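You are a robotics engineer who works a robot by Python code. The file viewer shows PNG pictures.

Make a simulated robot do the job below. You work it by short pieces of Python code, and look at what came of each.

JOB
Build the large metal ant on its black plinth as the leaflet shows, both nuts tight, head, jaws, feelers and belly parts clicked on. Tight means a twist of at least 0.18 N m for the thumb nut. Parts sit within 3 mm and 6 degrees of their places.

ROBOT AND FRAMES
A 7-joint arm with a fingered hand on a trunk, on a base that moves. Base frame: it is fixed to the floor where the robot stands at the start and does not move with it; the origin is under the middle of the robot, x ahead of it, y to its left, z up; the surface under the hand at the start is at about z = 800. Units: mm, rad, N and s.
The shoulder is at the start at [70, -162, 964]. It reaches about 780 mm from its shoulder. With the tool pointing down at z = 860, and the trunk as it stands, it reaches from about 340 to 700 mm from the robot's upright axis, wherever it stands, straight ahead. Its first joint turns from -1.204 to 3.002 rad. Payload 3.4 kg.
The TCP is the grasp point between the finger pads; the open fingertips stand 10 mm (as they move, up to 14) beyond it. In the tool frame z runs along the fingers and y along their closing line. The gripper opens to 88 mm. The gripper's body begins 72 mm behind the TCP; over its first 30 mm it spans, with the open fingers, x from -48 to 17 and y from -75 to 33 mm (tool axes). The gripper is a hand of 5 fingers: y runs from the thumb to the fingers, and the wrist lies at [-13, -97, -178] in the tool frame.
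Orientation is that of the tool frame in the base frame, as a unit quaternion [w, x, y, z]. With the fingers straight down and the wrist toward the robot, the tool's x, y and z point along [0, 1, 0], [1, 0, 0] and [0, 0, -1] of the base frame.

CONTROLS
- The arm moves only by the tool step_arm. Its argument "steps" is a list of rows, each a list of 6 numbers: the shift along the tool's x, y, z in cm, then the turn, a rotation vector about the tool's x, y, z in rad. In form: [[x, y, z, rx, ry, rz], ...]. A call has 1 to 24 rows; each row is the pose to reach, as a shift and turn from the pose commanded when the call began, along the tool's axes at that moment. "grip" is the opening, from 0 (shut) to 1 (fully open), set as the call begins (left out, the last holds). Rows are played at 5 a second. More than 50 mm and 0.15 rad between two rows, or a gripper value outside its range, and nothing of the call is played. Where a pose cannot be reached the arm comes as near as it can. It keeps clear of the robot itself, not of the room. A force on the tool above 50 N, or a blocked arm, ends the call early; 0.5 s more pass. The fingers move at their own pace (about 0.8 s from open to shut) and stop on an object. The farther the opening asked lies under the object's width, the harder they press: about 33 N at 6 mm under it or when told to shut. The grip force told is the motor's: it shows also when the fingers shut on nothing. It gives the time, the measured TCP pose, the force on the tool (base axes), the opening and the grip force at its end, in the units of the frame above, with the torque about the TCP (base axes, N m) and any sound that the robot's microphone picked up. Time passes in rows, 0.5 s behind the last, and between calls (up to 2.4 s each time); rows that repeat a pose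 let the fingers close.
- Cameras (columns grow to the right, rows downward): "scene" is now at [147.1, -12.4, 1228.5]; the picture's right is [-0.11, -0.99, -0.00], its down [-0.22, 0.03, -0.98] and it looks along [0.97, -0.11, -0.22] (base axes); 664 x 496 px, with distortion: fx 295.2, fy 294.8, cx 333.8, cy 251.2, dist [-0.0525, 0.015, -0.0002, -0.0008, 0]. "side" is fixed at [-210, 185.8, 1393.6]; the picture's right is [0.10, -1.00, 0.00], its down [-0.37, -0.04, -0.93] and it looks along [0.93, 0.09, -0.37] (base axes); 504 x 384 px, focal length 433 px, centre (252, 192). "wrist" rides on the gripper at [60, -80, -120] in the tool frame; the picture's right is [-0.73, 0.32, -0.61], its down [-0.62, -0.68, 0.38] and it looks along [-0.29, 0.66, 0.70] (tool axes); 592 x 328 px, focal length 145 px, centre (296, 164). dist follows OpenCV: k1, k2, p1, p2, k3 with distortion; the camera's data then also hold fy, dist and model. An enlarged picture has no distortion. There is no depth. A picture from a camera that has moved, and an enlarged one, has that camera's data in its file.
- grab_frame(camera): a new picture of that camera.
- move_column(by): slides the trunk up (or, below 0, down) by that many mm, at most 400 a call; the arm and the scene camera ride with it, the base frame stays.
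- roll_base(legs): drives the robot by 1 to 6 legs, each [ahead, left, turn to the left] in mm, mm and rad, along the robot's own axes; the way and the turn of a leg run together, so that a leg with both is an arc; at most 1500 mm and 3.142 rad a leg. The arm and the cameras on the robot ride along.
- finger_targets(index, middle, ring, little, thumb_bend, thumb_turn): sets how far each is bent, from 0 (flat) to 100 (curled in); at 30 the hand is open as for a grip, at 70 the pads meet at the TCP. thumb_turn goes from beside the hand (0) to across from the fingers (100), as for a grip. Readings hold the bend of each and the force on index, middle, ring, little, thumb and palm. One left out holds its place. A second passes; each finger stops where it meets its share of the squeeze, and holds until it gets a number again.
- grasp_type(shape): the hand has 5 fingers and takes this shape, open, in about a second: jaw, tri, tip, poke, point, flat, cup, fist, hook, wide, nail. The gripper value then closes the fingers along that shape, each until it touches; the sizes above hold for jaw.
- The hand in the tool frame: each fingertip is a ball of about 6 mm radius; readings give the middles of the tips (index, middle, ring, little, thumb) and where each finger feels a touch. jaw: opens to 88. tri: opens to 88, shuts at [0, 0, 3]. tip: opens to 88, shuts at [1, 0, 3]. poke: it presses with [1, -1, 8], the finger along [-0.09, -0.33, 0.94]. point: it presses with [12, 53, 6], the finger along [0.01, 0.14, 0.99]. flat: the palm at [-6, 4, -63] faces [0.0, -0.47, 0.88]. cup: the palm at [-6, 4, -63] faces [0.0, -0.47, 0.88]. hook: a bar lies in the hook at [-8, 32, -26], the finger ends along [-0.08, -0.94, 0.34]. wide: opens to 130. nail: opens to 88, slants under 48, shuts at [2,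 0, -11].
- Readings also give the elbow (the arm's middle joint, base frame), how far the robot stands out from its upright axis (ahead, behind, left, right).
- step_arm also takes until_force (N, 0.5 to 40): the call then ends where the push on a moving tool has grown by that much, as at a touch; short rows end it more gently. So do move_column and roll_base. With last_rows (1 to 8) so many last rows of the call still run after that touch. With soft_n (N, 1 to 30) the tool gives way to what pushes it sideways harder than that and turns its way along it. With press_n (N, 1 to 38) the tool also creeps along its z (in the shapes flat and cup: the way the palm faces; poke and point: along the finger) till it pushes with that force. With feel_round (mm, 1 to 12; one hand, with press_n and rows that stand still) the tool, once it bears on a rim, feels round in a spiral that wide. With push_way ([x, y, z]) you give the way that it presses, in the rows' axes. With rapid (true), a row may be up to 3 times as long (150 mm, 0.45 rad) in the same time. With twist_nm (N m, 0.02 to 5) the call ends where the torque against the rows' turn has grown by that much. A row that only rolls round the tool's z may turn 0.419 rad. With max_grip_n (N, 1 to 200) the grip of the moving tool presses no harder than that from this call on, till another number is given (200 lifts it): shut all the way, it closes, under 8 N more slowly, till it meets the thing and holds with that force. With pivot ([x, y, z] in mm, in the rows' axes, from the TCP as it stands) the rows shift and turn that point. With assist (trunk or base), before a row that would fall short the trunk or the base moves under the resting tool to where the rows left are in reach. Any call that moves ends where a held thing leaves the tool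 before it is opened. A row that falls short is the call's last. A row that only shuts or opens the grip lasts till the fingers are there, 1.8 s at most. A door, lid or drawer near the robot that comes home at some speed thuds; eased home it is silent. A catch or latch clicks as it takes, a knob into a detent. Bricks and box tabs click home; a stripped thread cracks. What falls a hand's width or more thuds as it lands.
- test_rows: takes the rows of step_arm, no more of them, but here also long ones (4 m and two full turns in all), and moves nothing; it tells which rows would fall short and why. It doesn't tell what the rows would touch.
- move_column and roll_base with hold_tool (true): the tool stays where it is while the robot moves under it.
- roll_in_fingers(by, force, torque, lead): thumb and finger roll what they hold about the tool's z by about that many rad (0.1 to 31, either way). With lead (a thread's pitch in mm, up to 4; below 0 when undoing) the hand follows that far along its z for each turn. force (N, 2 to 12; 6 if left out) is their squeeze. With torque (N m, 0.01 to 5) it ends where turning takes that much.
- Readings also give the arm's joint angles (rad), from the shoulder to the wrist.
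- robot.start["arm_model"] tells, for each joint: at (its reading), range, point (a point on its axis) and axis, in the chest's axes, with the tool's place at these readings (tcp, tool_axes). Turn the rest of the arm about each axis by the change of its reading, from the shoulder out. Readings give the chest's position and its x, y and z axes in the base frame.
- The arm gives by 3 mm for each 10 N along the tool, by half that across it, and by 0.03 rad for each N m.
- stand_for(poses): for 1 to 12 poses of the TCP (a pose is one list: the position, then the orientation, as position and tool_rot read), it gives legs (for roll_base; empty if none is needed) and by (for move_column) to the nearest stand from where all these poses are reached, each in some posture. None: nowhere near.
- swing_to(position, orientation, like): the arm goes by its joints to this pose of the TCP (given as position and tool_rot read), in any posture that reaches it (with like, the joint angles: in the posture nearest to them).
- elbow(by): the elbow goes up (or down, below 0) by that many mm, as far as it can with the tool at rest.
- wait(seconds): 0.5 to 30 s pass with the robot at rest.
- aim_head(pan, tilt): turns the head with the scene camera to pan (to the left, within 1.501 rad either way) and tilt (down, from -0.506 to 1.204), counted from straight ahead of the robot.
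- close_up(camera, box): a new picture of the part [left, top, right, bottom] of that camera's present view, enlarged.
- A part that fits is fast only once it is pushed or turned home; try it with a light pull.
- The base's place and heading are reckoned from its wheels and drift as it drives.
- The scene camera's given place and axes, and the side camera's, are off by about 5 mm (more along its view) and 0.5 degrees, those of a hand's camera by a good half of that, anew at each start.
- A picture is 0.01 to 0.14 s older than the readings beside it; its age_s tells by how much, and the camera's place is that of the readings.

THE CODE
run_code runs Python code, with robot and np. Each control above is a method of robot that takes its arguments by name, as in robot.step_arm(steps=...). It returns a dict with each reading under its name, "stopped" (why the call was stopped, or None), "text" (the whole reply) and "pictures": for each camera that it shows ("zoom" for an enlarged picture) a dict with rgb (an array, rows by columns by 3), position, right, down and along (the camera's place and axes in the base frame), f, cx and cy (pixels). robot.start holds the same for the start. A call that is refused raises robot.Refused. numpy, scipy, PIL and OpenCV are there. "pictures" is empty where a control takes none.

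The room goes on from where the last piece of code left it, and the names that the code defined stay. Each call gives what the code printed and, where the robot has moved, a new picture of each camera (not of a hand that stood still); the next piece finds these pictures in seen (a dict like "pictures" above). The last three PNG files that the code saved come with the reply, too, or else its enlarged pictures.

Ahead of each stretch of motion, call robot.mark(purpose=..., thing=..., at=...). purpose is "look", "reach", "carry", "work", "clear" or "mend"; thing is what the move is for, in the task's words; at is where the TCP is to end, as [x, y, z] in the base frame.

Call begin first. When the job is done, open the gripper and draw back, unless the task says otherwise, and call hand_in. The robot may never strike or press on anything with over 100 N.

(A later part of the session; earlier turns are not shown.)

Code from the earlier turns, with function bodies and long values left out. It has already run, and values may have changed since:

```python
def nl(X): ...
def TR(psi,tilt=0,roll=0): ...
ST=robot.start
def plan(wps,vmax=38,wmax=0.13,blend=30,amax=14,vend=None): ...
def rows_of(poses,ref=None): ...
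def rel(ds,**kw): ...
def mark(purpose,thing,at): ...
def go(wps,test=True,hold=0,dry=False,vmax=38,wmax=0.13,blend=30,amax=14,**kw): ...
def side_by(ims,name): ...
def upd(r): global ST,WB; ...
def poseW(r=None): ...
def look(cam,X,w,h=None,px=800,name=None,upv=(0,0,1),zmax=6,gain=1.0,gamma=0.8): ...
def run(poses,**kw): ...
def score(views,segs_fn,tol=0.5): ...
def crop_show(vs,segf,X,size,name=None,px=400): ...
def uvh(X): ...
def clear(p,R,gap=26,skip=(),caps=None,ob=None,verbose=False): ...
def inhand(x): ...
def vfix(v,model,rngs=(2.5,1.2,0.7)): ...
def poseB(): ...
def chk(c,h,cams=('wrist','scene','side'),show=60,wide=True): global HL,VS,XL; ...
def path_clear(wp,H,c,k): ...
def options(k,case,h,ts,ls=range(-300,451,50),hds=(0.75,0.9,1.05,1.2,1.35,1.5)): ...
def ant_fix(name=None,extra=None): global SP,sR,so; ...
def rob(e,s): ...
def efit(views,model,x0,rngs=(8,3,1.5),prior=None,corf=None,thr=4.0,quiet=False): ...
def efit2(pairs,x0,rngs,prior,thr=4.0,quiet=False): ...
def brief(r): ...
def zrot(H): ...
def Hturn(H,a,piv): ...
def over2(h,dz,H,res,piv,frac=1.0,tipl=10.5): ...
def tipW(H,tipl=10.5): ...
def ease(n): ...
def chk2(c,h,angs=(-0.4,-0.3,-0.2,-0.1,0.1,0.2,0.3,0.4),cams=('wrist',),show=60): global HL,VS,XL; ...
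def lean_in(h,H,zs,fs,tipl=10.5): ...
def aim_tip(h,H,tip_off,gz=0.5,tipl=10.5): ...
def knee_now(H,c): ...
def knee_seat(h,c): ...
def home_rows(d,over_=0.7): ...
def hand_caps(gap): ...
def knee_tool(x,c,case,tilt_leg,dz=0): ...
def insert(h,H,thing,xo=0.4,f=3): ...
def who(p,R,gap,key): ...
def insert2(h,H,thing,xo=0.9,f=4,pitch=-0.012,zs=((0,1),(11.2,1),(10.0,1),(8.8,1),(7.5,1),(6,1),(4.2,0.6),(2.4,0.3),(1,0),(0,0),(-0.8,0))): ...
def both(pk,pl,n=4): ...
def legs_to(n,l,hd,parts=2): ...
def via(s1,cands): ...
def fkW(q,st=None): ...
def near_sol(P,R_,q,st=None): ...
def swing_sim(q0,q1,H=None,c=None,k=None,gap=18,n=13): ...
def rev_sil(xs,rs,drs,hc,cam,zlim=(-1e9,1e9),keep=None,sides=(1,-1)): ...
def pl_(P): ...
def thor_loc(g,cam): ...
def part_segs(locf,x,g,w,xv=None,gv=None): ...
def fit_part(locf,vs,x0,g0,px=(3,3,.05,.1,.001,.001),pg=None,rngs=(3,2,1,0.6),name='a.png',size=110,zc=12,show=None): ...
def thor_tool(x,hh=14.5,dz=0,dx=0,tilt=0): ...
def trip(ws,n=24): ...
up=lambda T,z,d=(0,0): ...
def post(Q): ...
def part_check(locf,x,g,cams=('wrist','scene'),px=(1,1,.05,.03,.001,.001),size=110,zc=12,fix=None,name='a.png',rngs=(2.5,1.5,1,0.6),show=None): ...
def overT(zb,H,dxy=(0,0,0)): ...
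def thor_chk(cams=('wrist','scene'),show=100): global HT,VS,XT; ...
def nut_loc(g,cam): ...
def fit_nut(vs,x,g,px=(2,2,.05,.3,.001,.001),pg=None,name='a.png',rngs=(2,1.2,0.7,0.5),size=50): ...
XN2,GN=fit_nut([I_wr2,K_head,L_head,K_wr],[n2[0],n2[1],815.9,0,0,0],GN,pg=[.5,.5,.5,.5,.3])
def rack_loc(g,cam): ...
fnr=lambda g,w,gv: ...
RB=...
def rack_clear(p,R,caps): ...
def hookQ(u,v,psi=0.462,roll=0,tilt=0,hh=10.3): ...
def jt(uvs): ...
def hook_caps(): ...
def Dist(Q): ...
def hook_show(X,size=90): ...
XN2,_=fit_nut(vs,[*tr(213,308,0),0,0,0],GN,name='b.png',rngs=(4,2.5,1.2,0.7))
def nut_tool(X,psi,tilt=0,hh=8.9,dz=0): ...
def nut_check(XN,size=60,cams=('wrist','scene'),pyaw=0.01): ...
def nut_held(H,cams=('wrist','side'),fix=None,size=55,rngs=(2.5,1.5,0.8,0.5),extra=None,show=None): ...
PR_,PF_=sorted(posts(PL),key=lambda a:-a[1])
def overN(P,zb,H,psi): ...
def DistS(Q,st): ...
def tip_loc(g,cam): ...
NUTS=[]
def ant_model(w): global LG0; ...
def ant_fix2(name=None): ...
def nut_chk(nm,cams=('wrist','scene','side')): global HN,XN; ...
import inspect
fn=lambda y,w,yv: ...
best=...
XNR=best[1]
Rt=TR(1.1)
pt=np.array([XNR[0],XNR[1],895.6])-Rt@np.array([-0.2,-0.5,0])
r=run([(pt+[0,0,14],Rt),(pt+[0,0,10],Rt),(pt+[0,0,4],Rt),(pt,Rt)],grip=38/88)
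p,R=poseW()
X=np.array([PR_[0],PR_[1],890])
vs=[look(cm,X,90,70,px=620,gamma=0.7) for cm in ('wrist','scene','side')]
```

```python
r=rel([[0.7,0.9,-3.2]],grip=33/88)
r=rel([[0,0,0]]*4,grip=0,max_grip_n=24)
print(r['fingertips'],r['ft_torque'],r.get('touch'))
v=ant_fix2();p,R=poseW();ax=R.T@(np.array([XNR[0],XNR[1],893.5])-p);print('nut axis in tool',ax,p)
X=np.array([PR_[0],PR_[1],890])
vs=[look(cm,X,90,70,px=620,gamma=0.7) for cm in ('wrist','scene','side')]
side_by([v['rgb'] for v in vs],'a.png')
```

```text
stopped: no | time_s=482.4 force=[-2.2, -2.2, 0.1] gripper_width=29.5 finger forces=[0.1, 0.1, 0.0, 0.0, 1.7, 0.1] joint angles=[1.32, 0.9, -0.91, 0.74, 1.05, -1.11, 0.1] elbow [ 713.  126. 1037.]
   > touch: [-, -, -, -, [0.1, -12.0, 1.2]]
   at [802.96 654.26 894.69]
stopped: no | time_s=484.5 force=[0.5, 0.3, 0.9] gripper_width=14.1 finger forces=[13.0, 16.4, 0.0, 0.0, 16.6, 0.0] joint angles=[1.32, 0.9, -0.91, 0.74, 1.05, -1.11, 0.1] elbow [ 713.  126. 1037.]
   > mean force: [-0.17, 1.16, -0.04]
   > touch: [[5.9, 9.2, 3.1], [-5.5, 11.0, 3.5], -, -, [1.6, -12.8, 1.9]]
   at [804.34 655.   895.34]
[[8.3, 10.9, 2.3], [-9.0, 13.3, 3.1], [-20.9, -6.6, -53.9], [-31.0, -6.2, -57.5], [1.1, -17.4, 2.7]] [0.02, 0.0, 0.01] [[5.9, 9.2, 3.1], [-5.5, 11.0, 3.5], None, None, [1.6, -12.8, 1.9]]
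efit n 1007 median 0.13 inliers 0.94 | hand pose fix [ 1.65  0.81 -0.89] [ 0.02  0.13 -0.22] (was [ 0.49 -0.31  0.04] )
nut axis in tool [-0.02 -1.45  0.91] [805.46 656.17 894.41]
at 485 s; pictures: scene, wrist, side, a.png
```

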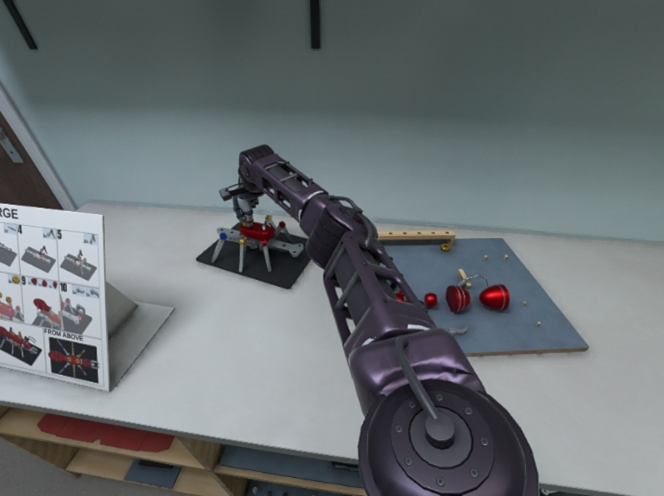

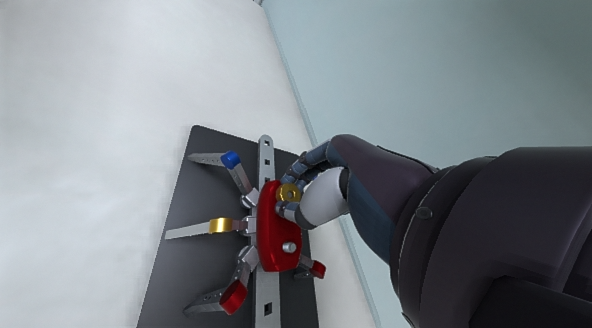

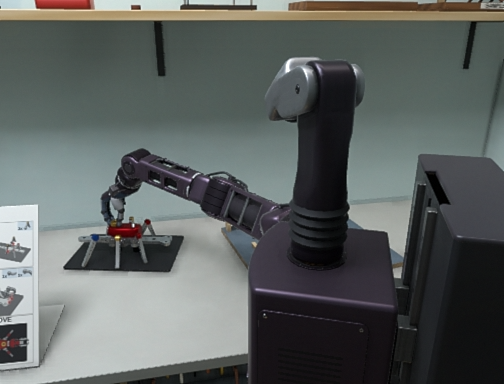

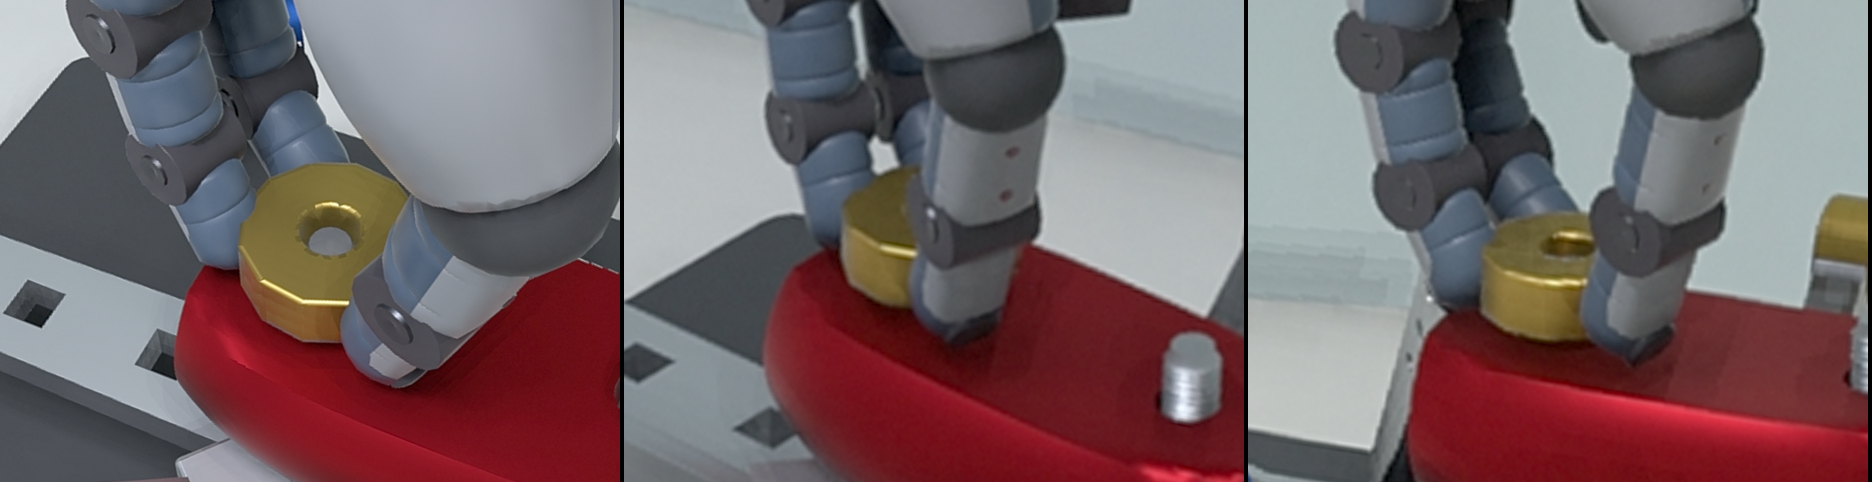

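```python
def twist(a,lim,piv,st=0.04):
    n=int(round(abs(a)/st));r=upd(robot.step_arm(steps=[[0,0,0,0,0,a*(i+1)/n] for i in range(n)],twist_nm=lim,pivot=[float(x) for x in piv]));brief(r)
    p,R=poseW();F=np.array(r['force']);Rb=poseB()[1];M=np.array(r['ft_torque'])-np.cross(Rb@np.array(piv)/1000,F)
    print('   torque',r['ft_torque'],'about nut axis',np.round(M[2],3),'psi',round(float(np.arctan2(R[1,1],R[0,1])),3),'at',p,'tips',np.array(r['fingertips'])[[0,1,4]].tolist());return r
mark('work','rear thumb nut: tighten',poseW()[0])
r=twist(0.4,0.26,[0,-1.4,3])
X=np.array([PR_[0],PR_[1],890])
vs=[look(cm,X,90,70,px=620,gamma=0.7) for cm in ('wrist','scene','side')]
side_by([v['rgb'] for v in vs],'a.png')
```

```text
stopped: no | time_s=487.8 force=[-4.6, 6.1, 0.5] gripper_width=13.4 finger forces=[16.4, 14.5, 0.0, 0.1, 23.1, 0.1] joint angles=[1.35, 0.88, -1.03, 0.82, 0.85, -1.19, 0.64] elbow [ 715.  138. 1040.]
   > touch: [[4.8, 7.5, 3.0], [-5.4, 11.4, 3.5], -, -, [-0.7, -13.8, 2.0]]
   torque [0.08, 0.03, 0.25] about nut axis 0.261 psi 0.717 at [802.91 656.31 894.  ] tips [[7.5, 10.1, 2.8], [-3.8, 14.2, 2.7], [-0.7, -17.4, 2.1]]
at 488 s; pictures: scene, wrist, side, a.png
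```

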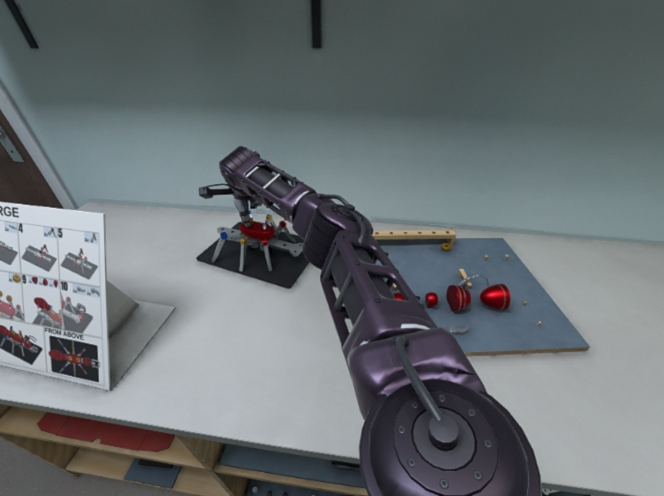

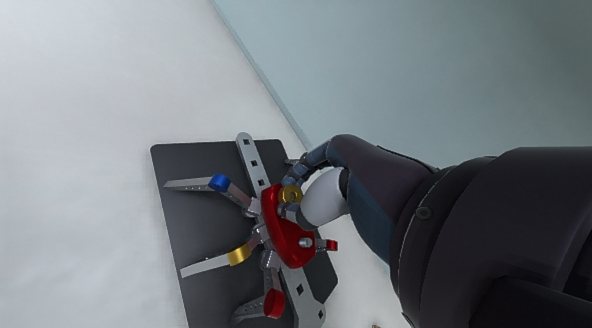

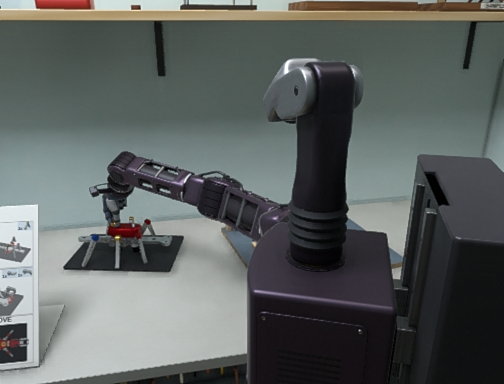

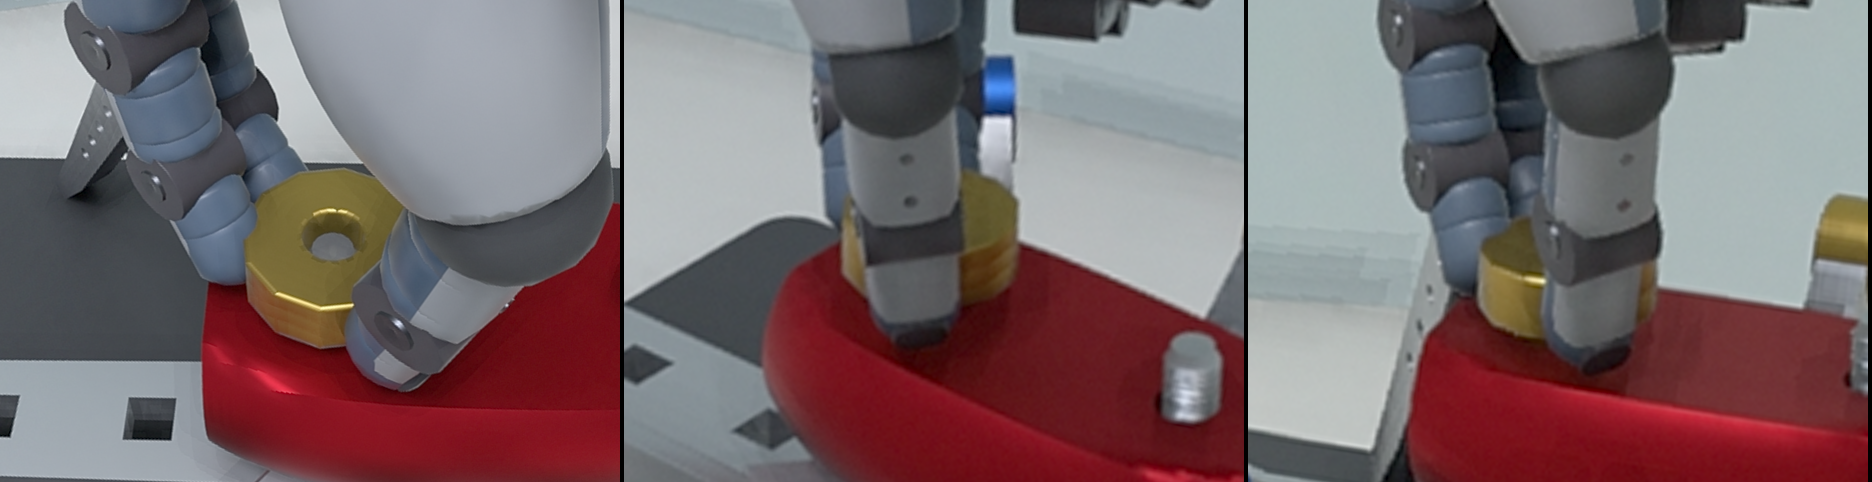

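```python
NUTS.append('R')
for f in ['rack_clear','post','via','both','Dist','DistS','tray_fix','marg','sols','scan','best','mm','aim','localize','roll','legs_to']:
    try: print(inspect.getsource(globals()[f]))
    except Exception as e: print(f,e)
print(XN2,uvh(XN2[:3]))
p,R=poseW()
for psi,tl in [(-1.08,0),(-1.08,0.05),(-1.08,0.1),(-1.0,0.05),(-0.95,0.05)]:
    pt,Rt=nut_tool(XN2,psi,tl)
    ws=[(p+[0,0,45],R),(np.array([885,400,945.]),TR(0.1)),(pt+[-25,15,75],Rt),(pt+[0,0,25],Rt),(pt,Rt)]
    print(psi,tl,trip(ws),rack_clear(pt,Rt,34) if True else '')
```

```text
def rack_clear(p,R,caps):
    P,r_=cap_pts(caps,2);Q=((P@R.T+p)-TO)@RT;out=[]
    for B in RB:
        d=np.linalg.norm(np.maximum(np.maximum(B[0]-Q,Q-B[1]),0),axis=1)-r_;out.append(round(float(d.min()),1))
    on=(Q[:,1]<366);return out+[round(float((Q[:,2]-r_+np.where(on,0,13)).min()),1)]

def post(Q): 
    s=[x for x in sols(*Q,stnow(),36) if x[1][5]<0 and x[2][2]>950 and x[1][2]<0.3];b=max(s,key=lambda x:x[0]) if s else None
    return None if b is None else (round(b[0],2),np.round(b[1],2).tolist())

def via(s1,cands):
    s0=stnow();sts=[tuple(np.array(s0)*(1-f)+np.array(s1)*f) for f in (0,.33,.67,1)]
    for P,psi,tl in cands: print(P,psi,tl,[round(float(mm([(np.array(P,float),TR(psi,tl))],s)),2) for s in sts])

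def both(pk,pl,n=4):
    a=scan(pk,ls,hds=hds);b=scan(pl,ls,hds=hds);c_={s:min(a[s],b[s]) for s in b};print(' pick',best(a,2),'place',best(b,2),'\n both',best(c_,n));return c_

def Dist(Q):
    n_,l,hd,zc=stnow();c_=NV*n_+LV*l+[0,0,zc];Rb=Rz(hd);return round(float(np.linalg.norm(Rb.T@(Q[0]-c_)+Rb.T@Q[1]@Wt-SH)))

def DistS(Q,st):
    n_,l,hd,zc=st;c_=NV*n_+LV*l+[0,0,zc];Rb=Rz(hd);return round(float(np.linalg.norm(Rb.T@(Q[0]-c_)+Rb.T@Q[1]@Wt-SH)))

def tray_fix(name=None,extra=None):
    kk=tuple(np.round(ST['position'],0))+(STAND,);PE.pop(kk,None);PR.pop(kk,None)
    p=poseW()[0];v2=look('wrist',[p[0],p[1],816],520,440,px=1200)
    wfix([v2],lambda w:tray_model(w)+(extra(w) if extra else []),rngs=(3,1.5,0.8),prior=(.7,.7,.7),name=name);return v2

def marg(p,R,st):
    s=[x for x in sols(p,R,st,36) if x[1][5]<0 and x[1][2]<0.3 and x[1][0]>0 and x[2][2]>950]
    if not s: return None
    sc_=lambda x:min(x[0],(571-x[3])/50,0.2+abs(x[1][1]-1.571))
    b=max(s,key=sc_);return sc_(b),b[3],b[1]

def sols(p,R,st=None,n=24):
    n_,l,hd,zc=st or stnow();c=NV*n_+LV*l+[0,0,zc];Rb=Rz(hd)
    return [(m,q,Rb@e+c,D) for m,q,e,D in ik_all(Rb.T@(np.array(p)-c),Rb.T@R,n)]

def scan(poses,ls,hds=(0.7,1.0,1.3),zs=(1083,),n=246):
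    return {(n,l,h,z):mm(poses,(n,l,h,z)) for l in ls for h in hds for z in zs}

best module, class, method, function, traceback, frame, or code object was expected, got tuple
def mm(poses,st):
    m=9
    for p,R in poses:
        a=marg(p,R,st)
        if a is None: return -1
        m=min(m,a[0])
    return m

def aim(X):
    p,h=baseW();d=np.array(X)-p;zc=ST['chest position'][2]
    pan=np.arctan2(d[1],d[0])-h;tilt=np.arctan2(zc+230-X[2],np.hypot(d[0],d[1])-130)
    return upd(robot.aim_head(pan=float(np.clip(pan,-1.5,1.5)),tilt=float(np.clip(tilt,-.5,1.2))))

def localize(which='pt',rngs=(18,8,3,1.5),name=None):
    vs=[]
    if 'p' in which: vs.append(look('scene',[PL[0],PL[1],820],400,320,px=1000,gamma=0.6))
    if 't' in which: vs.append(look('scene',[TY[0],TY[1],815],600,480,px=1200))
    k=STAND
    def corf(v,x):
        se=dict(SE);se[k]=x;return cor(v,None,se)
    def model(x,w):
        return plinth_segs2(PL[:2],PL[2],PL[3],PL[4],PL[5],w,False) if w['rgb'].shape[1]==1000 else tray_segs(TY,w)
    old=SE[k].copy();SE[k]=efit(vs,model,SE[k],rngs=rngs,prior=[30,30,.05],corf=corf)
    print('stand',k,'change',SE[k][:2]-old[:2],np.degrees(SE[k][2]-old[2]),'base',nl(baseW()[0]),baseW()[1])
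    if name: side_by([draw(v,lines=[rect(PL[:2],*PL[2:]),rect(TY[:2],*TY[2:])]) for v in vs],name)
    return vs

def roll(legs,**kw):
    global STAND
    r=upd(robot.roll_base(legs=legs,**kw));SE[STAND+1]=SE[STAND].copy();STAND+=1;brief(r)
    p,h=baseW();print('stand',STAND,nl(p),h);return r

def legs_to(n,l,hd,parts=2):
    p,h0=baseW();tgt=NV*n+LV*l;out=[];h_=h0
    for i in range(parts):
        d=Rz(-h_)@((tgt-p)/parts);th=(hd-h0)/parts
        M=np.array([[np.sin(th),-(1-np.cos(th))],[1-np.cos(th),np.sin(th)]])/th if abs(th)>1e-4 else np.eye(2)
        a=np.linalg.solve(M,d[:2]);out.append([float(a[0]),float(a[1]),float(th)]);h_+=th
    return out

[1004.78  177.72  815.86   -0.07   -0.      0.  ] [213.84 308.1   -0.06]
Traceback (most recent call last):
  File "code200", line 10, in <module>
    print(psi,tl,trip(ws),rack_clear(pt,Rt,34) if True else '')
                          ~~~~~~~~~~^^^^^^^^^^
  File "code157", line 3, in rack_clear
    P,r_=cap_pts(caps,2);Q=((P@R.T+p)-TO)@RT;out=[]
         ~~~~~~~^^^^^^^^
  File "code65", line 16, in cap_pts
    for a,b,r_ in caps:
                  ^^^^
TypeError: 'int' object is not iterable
at 488 s; pictures: scene, wrist, side
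```

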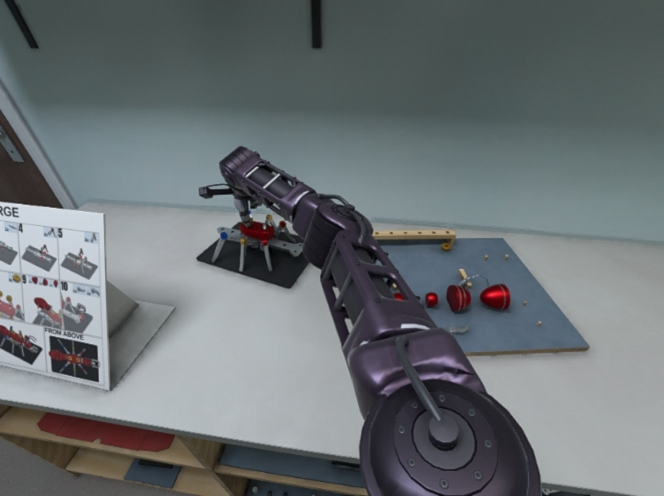

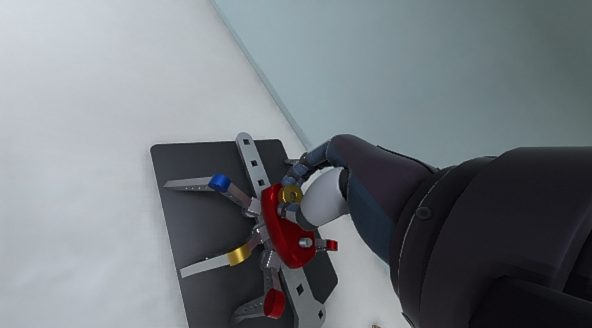

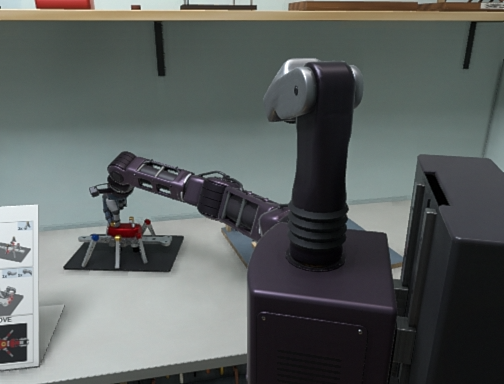

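```python
p,R=poseW();SHAPE='tip'
for psi,tl in [(-1.08,0),(-1.08,0.05),(-1.08,0.1),(-1.0,0.05),(-0.9,0.05),(-0.8,0.05),(-0.6,0.05)]:
    pt,Rt=nut_tool(XN2,psi,tl)
    ws=[(p+[0,0,45],R),(np.array([885,400,945.]),TR(0.1)),(pt+[-25,15,75],Rt),(pt+[0,0,25],Rt),(pt,Rt)]
    print(psi,tl,trip(ws),rack_clear(pt,Rt,hand_caps(46)),Dist((pt,Rt)),clear(pt,Rt,46,skip=('rack',),verbose=True))
SHAPE='tri'
print(RB)
```

```text
-1.08 0 every row is in reach [5.5, 135.5, 5.7, 1.1] 568 [(1.1, 'floor'), (64.5, 'fe2'), (122.6, 'bel2')]
-1.08 0.05 every row is in reach [6.5, 136.3, 6.4, 1.1] 560 [(1.1, 'floor'), (62.0, 'fe2'), (120.0, 'bel2')]
-1.08 0.1 every row is in reach [7.2, 137.2, 7.1, 1.1] 551 [(1.1, 'floor'), (59.7, 'fe2'), (117.5, 'bel2')]
-1.0 0.05 every row is in reach [4.1, 135.0, 4.0, 1.1] 553 [(1.1, 'floor'), (64.3, 'fe2'), (121.4, 'bel2')]
-0.9 0.05 every row is in reach [1.2, 132.1, 1.1, 1.1] 545 [(1.1, 'floor'), (67.5, 'fe2'), (123.6, 'bel2')]
-0.8 0.05 every row is in reach [-1.6, 130.1, -1.8, 1.1] 539 [(1.1, 'floor'), (70.4, 'fe2'), (121.9, 'bel1')]
-0.6 0.05 every row is in reach [-5.6, 128.2, -6.5, 1.1] 527 [(1.1, 'floor'), (74.4, 'fe2'), (114.7, 'bel1')]
[array([[ 10. , 323.3,  26. ],
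       [239.6, 347.4,  38. ]]), array([[ 10. , 323.3,   0. ],
       [ 20. , 347.4,  26. ]]), array([[229.8, 323.3,   0. ],
       [239.6, 347.4,  26. ]])]
at 488 s; pictures: scene, wrist, side
```

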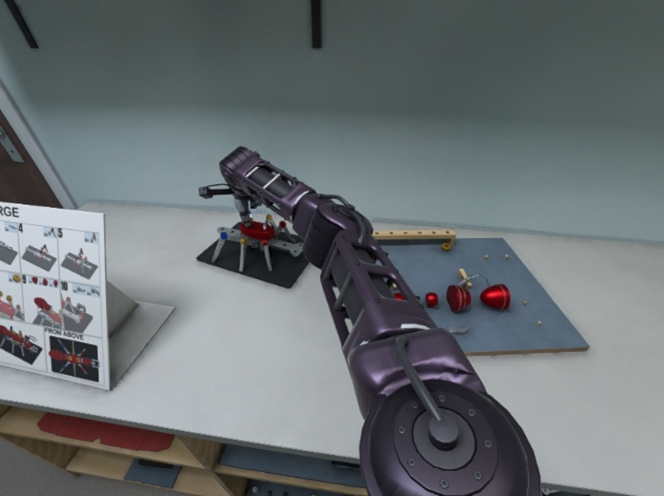

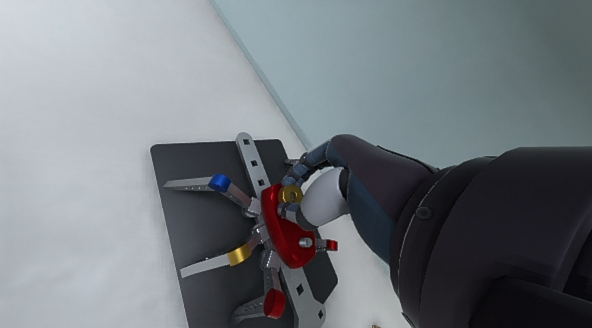

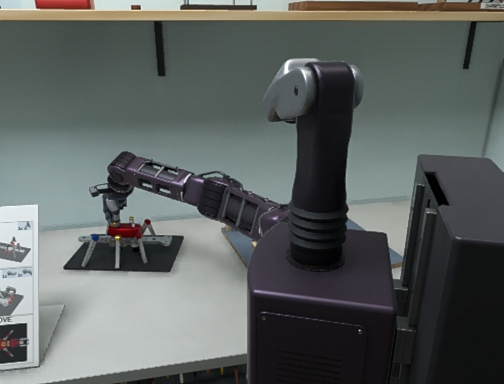

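```python
p,R=poseW()
mark('clear','rear thumb nut',p+[0,0,30])
r=rel([[0,0,0]]*2+[[0,0,4],[0,0,14],[0,0,30]],grip=36/88)
pt,Rt=nut_tool(XN2,-1.04,0.06)
mark('reach','second thumb nut',pt)
hov=pt+[-14,-7,50]
r=go([(p+[10,-25,60],R),(np.array([885,400,950.]),TR(0.1)),(hov+[-10,15,30],Rt),(hov,Rt)])
r=upd(robot.grasp_type(shape='tip'));SHAPE='tip';brief(r)
XN2,H=nut_check(XN2)
```

```text
stopped: no | time_s=491.3 force=[1.0, 0.0, 0.3] gripper_width=37.0 finger forces=[0.1, 0.0, 0.0, 0.0, 0.0, 0.0] joint angles=[1.42, 0.87, -1.03, 0.8, 0.83, -1.26, 0.61] elbow [ 712.  141. 1051.]
   at [804.3  653.61 923.06]
TEST: would fall short: row 8, 9, 10, 11, 12, 13, 14, 15, 16, 17, 18, 19 (row 8: joint 3, 6 at its end (1 is at the shoulder); short by 28.0 mm and 0.07 rad; another posture of the arm reaches the last pose; with assist the robot looks for a place from which the rows are in reach)
fingertips at the last pose, as now bent (base frame): [[1018.0, 122.0, 876.0], [1006.0, 115.0, 875.0], [976.0, 133.0, 924.0], [967.0, 129.0, 928.0], [988.0, 162.0, 876.0]]
Traceback (most recent call last):
  File "code202", line 7, in <module>
    r=go([(p+[10,-25,60],R),(np.array([885,400,950.]),TR(0.1)),(hov+[-10,15,30],Rt),(hov,Rt)])
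  File "code19", line 6, in go
    if 'would fall short' in t: print('TEST:',t['text']);raise RuntimeError('rows fall short')
                                                         ^^^^^^^^^^^^^^^^^^^^^^^^^^^^^^^^^^^^^
RuntimeError: rows fall short
at 491 s; pictures: scene, wrist, side
```

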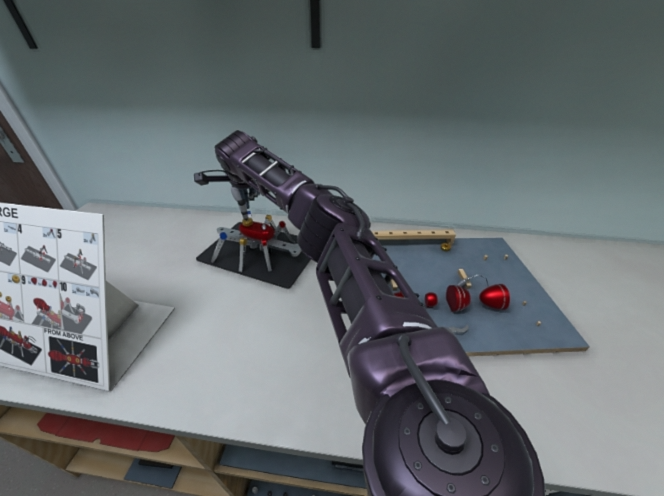

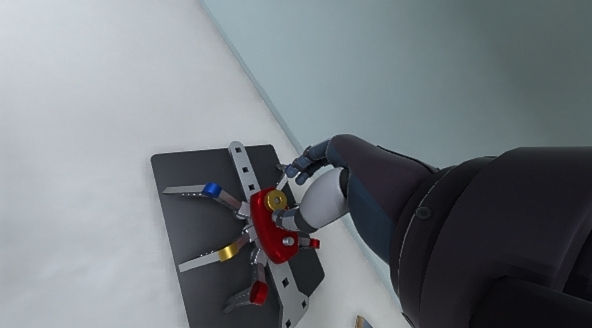

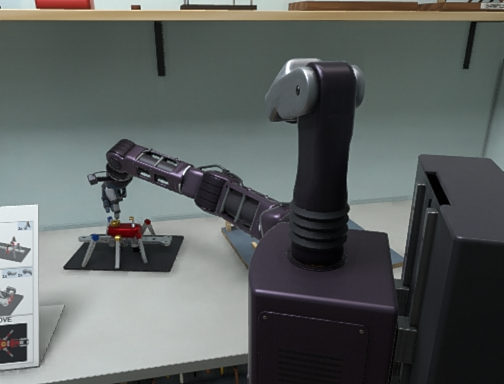

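```python
p,R=poseW()
def tdry(ws,**kw):
    ps=plan(ws,kw.get('vmax',38),kw.get('wmax',0.13),kw.get('blend',30),14)
    t=robot.test_rows(steps=rows_of(ps if len(ps)<=24 else [ps[int(i)] for i in np.linspace(0,len(ps)-1,24)]));return len(ps),t['text'].split('\n')[0][:130]
for mid,psi,tl,ro in [((885,400,935),0.1,0,0),((900,420,935),0.1,0,0),((920,420,935),0.0,0.1,0),((885,400,935),0.4,0,0),((920,380,925),0.2,0,0),((900,420,935),0.1,0.2,0),((900,420,935),0.1,0.1,-0.2),((900,420,935),0.1,0.1,0.2),((900,420,935),-0.3,0.1,0)]:
    print(mid,psi,tl,ro,tdry([(p+[12,-35,15],R),(np.array(mid,float),TR(psi,tl,ro)),(hov+[-10,15,25],Rt),(hov,Rt)]))
```

```text
(885, 400, 935) 0.1 0 0 (19, 'would fall short: row 8, 9, 10, 11, 12, 13, 14, 15, 16, 17, 18, 19 (row 8: joint 6 at its end (1 is at the shoulder); short by 28.')
(900, 420, 935) 0.1 0 0 (19, 'would fall short: row 9, 10, 11, 12, 13, 14, 15, 16, 17, 18, 19 (row 9: joint 3, 6 at its end (1 is at the shoulder); short by 24.')
(920, 420, 935) 0.0 0.1 0 (18, 'would fall short: row 9, 10, 11, 12, 13, 14, 15, 16, 17, 18 (row 9: joint 6 at its end (1 is at the shoulder); short by 17.0 mm an')
(885, 400, 935) 0.4 0 0 (21, 'every row is in reach')
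(920, 380, 925) 0.2 0 0 (21, 'every row is in reach')
(900, 420, 935) 0.1 0.2 0 (19, 'every row is in reach')
(900, 420, 935) 0.1 0.1 -0.2 (19, 'every row is in reach')
(900, 420, 935) 0.1 0.1 0.2 (19, 'would fall short: row 9, 10, 11, 12, 13, 14, 15, 16, 17, 18, 19 (row 9: joint 3, 6 at its end (1 is at the shoulder); short by 10.')
(900, 420, 935) -0.3 0.1 0 (19, 'would fall short: row 10, 11, 12, 13, 14, 15, 16, 17, 18, 19 (row 10: joint 3, 6 at its end (1 is at the shoulder); short by 25.0 ')
at 491 s; pictures: scene, wrist, side
```

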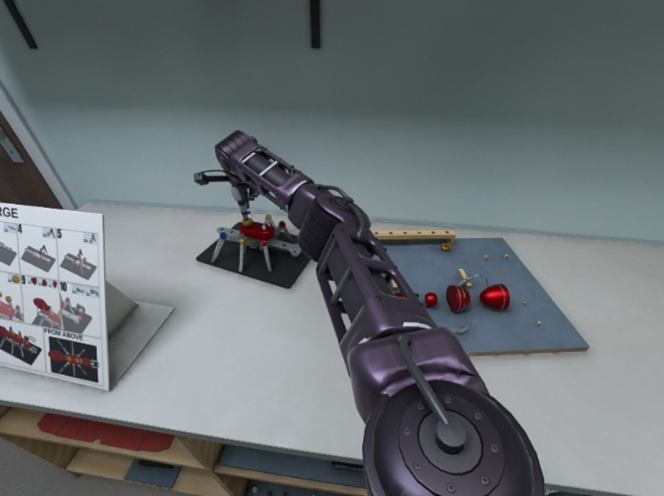

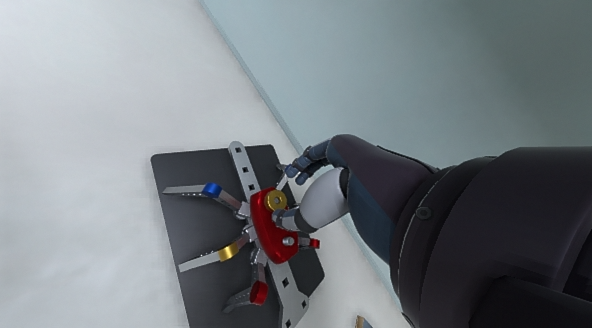

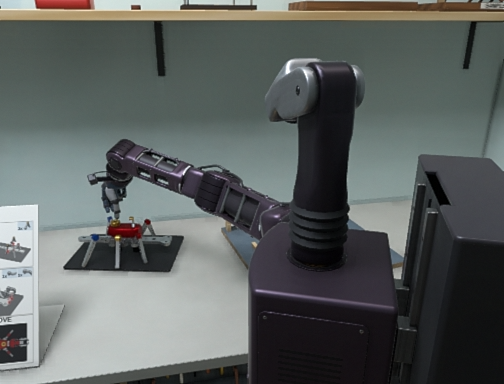

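```python
ws=[(p+[12,-35,15],R),(np.array([905,410,935.]),TR(0.15,0.2,-0.1)),(hov+[-10,15,25],Rt),(hov,Rt)]
print(tdry(ws))
r=go(ws)
r=upd(robot.grasp_type(shape='tip'));SHAPE='tip';brief(r)
XN2,H=nut_check(XN2)
```

```text
(19, 'every row is in reach')
stopped: no | time_s=496.4 force=[0.4, -0.6, 0.0] gripper_width=37.0 finger forces=[0.0, 0.0, 0.0, 0.1, 0.1, 0.0] joint angles=[0.2, 1.84, -0.87, 0.99, 1.5, -1.27, 1.9] elbow [ 703.  -89. 1130.]
   at [989.56 169.73 877.29] off [-1.56 -0.02 -0.77] deg [ 0.31 -0.3   0.01]
stopped: no | time_s=497.4 force=[-0.6, -0.4, 0.0] gripper_width=87.6 finger forces=[0.0, 0.0, 0.0, 0.0, 0.0, 0.0] joint angles=[0.2, 1.84, -0.87, 0.99, 1.5, -1.27, 1.9] elbow [ 703.  -89. 1130.]
efit n 121 median 0.11 inliers 0.83 | hand pose fix [-2.44 -0.25 -0.54] [ 0.   -0.11 -0.2 ] (was [-0.24  0.14 -0.3 ] )
efit n 183 median 0.25 inliers 0.90 | pose [1003.81  177.16  816.01] [-4.02 -0.06 -0.  ] shape 
nut mid in tool [14.6  1.4 53.6] tips [[0.2, 48.9, 2.0], [0.0, -49.7, 0.6]] [213.91 306.98   0.1 ]
at 497 s; pictures: scene, wrist, side, a.png
```

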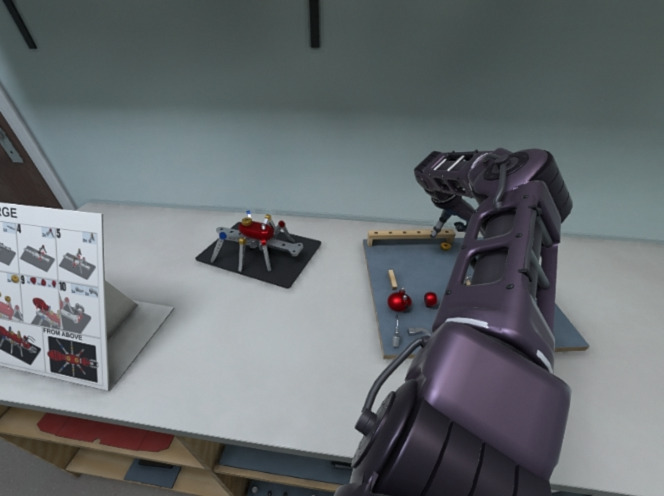

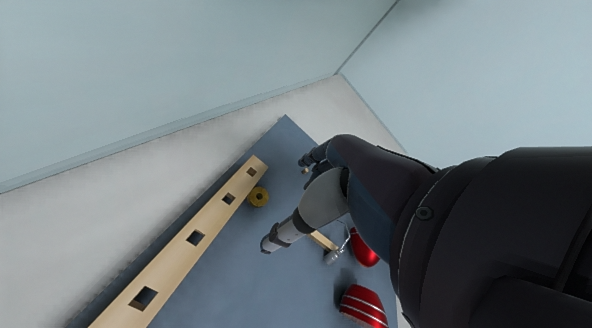

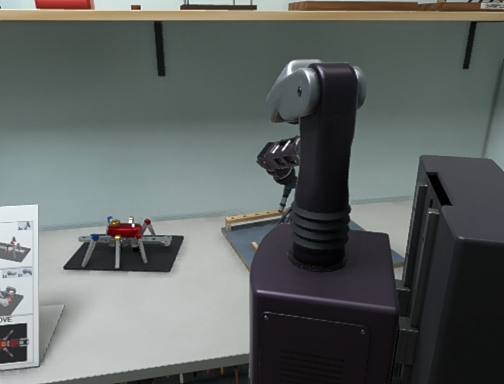

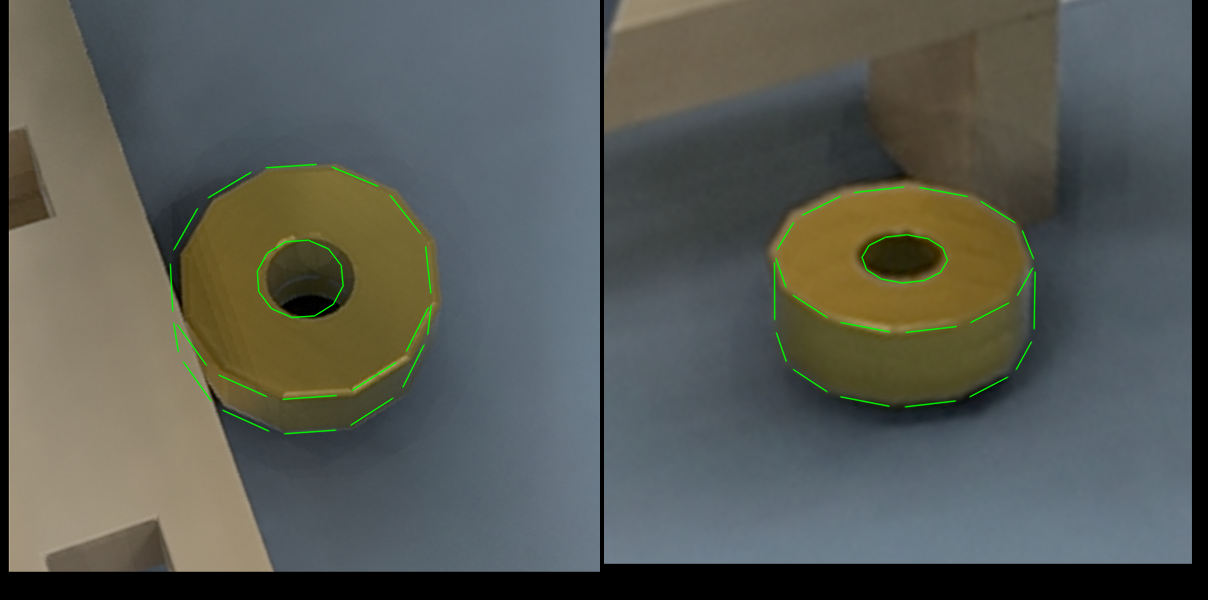

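```python
XN2,H=nut_check(XN2,cams=('wrist',))
pt,Rt=nut_tool(XN2,-1.04,0.06)
r=go([(pt+[-3,-1.5,26],Rt),(pt+[-1,-0.5,11],Rt)],blend=8,vmax=16,amax=8,grip=36/88)
XN2,H=nut_check(XN2,cams=('wrist',))
```

```text
efit n 120 median 0.12 inliers 0.86 | hand pose fix [-2.45 -0.25 -0.54] [ 0.01 -0.11 -0.2 ] (was [-0.24  0.14 -0.3 ] )
efit n 128 median 0.07 inliers 0.98 | pose [1002.91  177.01  816.  ] [-4.33 -0.05  0.  ] shape 
nut mid in tool [13.7  1.1 53.5] tips [[0.2, 48.9, 2.0], [0.0, -49.7, 0.6]] [213.64 306.1    0.09]
stopped: no | time_s=498.9 force=[0.5, 0.1, 0.1] gripper_width=34.5 finger forces=[0.0, 0.1, 0.0, 0.0, 0.0, 0.1] joint angles=[0.03, 1.65, -0.53, 0.78, 1.32, -1.32, 1.81] elbow [ 717.  -73. 1080.]
   at [1004.83  176.55  840.23] off [2.59 1.01 1.03] deg [-0.26  0.05 -0.05]
efit n 91 median 0.10 inliers 0.76 | hand pose fix [-2.5  -0.32 -0.58] [-0.04  0.02 -0.1 ] (was [-0.14  0.36 -0.27] )
efit n 101 median 0.08 inliers 1.00 | pose [1002.26  176.66  816.01] [-4.47 -0.05  0.  ] shape 
nut mid in tool [-0.7 -0.9 15.4] tips [[-0.1, 23.9, 3.2], [0.1, -24.3, 2.7]] [213.66 305.36   0.1 ]
at 499 s; pictures: scene, wrist, side, a.png
```

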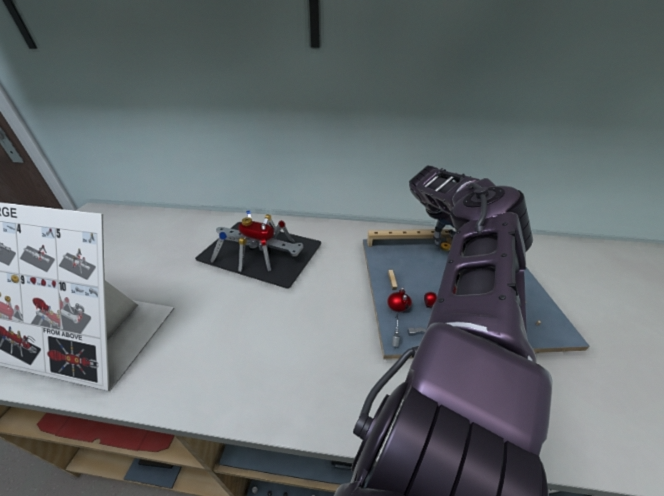

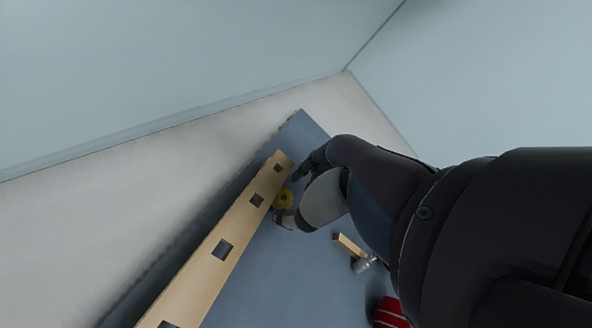

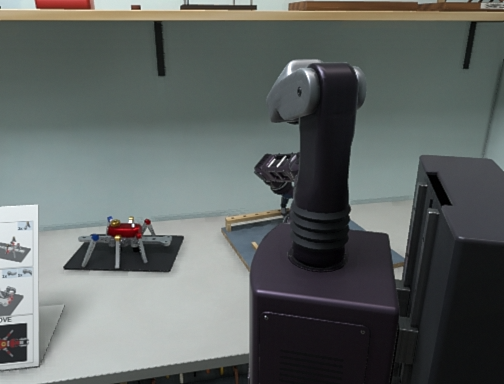

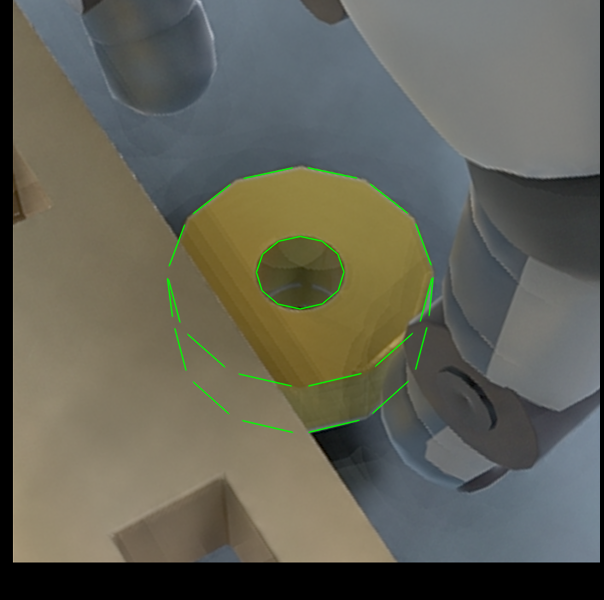

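```python
X=np.array(XN2[:3])+[0,0,8];vs=[look('wrist',X,60,60,px=900,gamma=0.7)]
x,_=fit_part(nut_loc,vs,XN2,GN,px=(3,3,4,0.05,.001,.001),rngs=(1.2,0.8,0.5,0.3),name='a.png',size=50,zc=8);H=inhand(x);print(x,'nut mid in tool',np.round(H[0]+H[1]@[0,0,8.5],1))
print(poseW()[0],ST['position'])
```

```text
efit n 125 median 0.05 inliers 1.00 | pose [1002.29  176.98  816.46] [-5.05 -0.05  0.01] shape 
[1002.29  176.98  816.46   -0.09   -0.      0.  ] nut mid in tool [-0.4 -1.2 15. ]
[1002.5   175.8   839.92] [1015.1, 145.3, 840.5]
at 499 s; pictures: a.png
```

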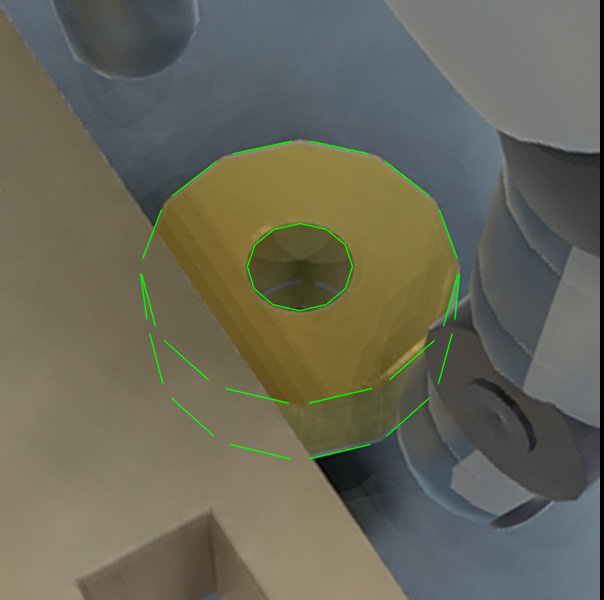

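```python
XN2=x.copy();XN2[2]=816.25
pt,Rt=nut_tool(XN2,-1.04,0.06);p,R=poseW()
r=run([(p*.6+pt*.4,Rt),(p*.15+pt*.85,Rt),(pt,Rt)],grip=33/88)
XN2,H=nut_check(XN2,cams=('wrist',))
```

```text
stopped: no | time_s=500.2 force=[0.4, -0.9, -0.3] gripper_width=34.0 finger forces=[0.0, 0.0, 0.0, 0.0, 0.0, 0.0] joint angles=[0.03, 1.62, -0.52, 0.76, 1.31, -1.31, 1.81] elbow [ 716.  -73. 1074.]
   at [1005.39  177.04  828.86] off [2.77 1.02 0.42] deg [ 0.31  0.27 -0.01]
efit n 75 median 0.17 inliers 0.76 | hand pose fix [-2.22 -2.8  -0.34] [-0.07 -0.01 -0.04] (was [ 0.33 -0.48  0.06] )
efit n 97 median 0.06 inliers 0.98 | pose [1002.4   176.86  816.26] [-4.97 -0.05  0.  ] shape 
nut mid in tool [ 0.5 -2.2  3.7] tips [[-0.3, 23.1, 2.8], [0.0, -24.8, 3.3]] [213.55 305.58   0.34]
at 500 s; pictures: scene, wrist, side, a.png
```

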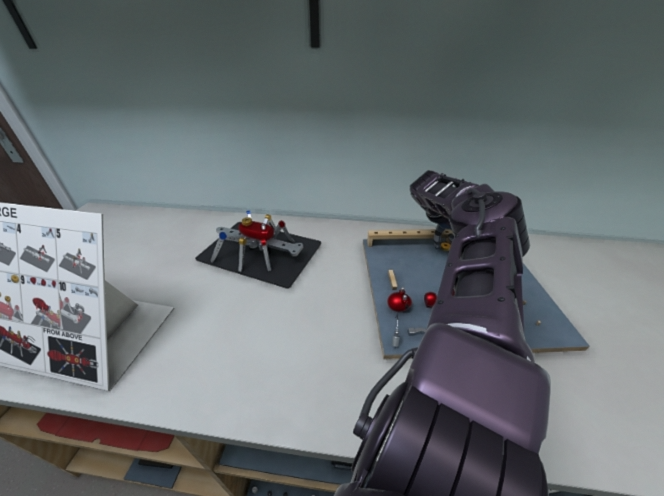

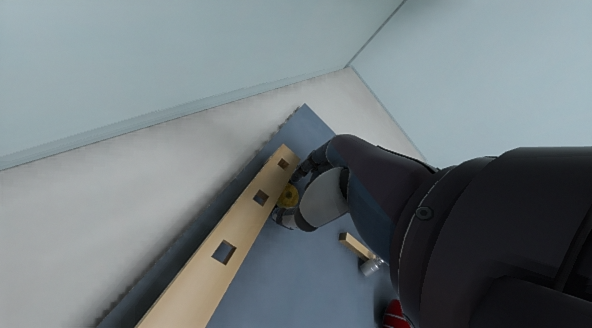

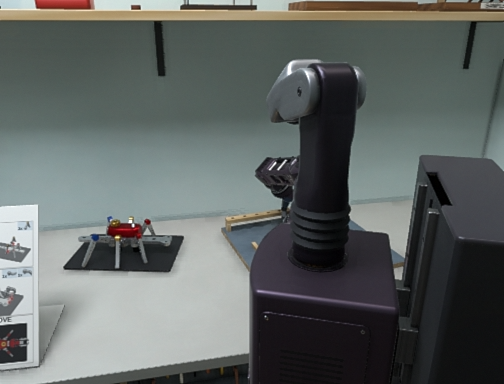

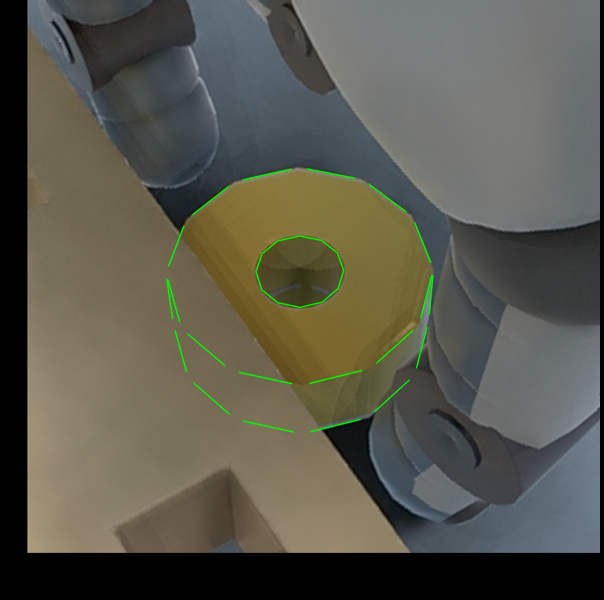

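```python
p,R=poseW();d=R@np.array([0.5,-1.0,0.2])
r=rel([d,d],grip=0,max_grip_n=6)
if min(r['finger forces'][0],r['finger forces'][4])<4: r=rel([[0,0,0]]*2,grip=0,max_grip_n=6)
print(r['fingertips'],r.get('touch'))
XN2,H=nut_check(XN2,cams=('wrist',))
```

```text
stopped: no | time_s=501.1 force=[-0.8, -0.4, -0.3] gripper_width=18.4 finger forces=[1.4, 0.0, 0.0, 0.0, 1.6, 0.0] joint angles=[0.03, 1.62, -0.52, 0.76, 1.3, -1.31, 1.81] elbow [ 716.  -73. 1074.]
   > touch: [[1.8, 12.5, 3.9], -, -, -, [-1.2, -11.9, 3.2]]
   at [1005.28  176.99  829.64]
stopped: no | time_s=502.0 force=[-0.1, -0.9, -0.2] gripper_width=21.5 finger forces=[5.1, 0.0, 0.1, 0.0, 5.1, 0.0] joint angles=[0.03, 1.62, -0.52, 0.76, 1.3, -1.31, 1.81] elbow [ 716.  -73. 1074.]
   > mean force: [0.02, -0.12, 0.21]
   > touch: [[0.8, 12.6, 3.4], -, -, -, [0.3, -11.0, 1.3]]
   at [1003.1   175.34  829.06]
[[0.3, 16.7, 2.9], [-6.2, -3.1, -46.1], [-20.9, -5.6, -51.8], [-29.8, -6.1, -55.4], [0.0, -16.0, 1.6]] [[0.8, 12.6, 3.4], None, None, None, [0.3, -11.0, 1.3]]
efit n 77 median 0.18 inliers 0.73 | hand pose fix [-2.6  -2.63 -0.95] [-0.04  0.01 -0.05] (was [ 0.14 -1.32 -0.21] )
efit n 58 median 0.10 inliers 1.00 | pose [1003.52  175.32  816.26] [-4.81 -0.05  0.01] shape 
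nut mid in tool [0.4 0.6 3.7] tips [[0.3, 16.7, 2.9], [0.0, -16.0, 1.6]] [215.43 305.89   0.35]
at 502 s; pictures: scene, wrist, side, a.png
```

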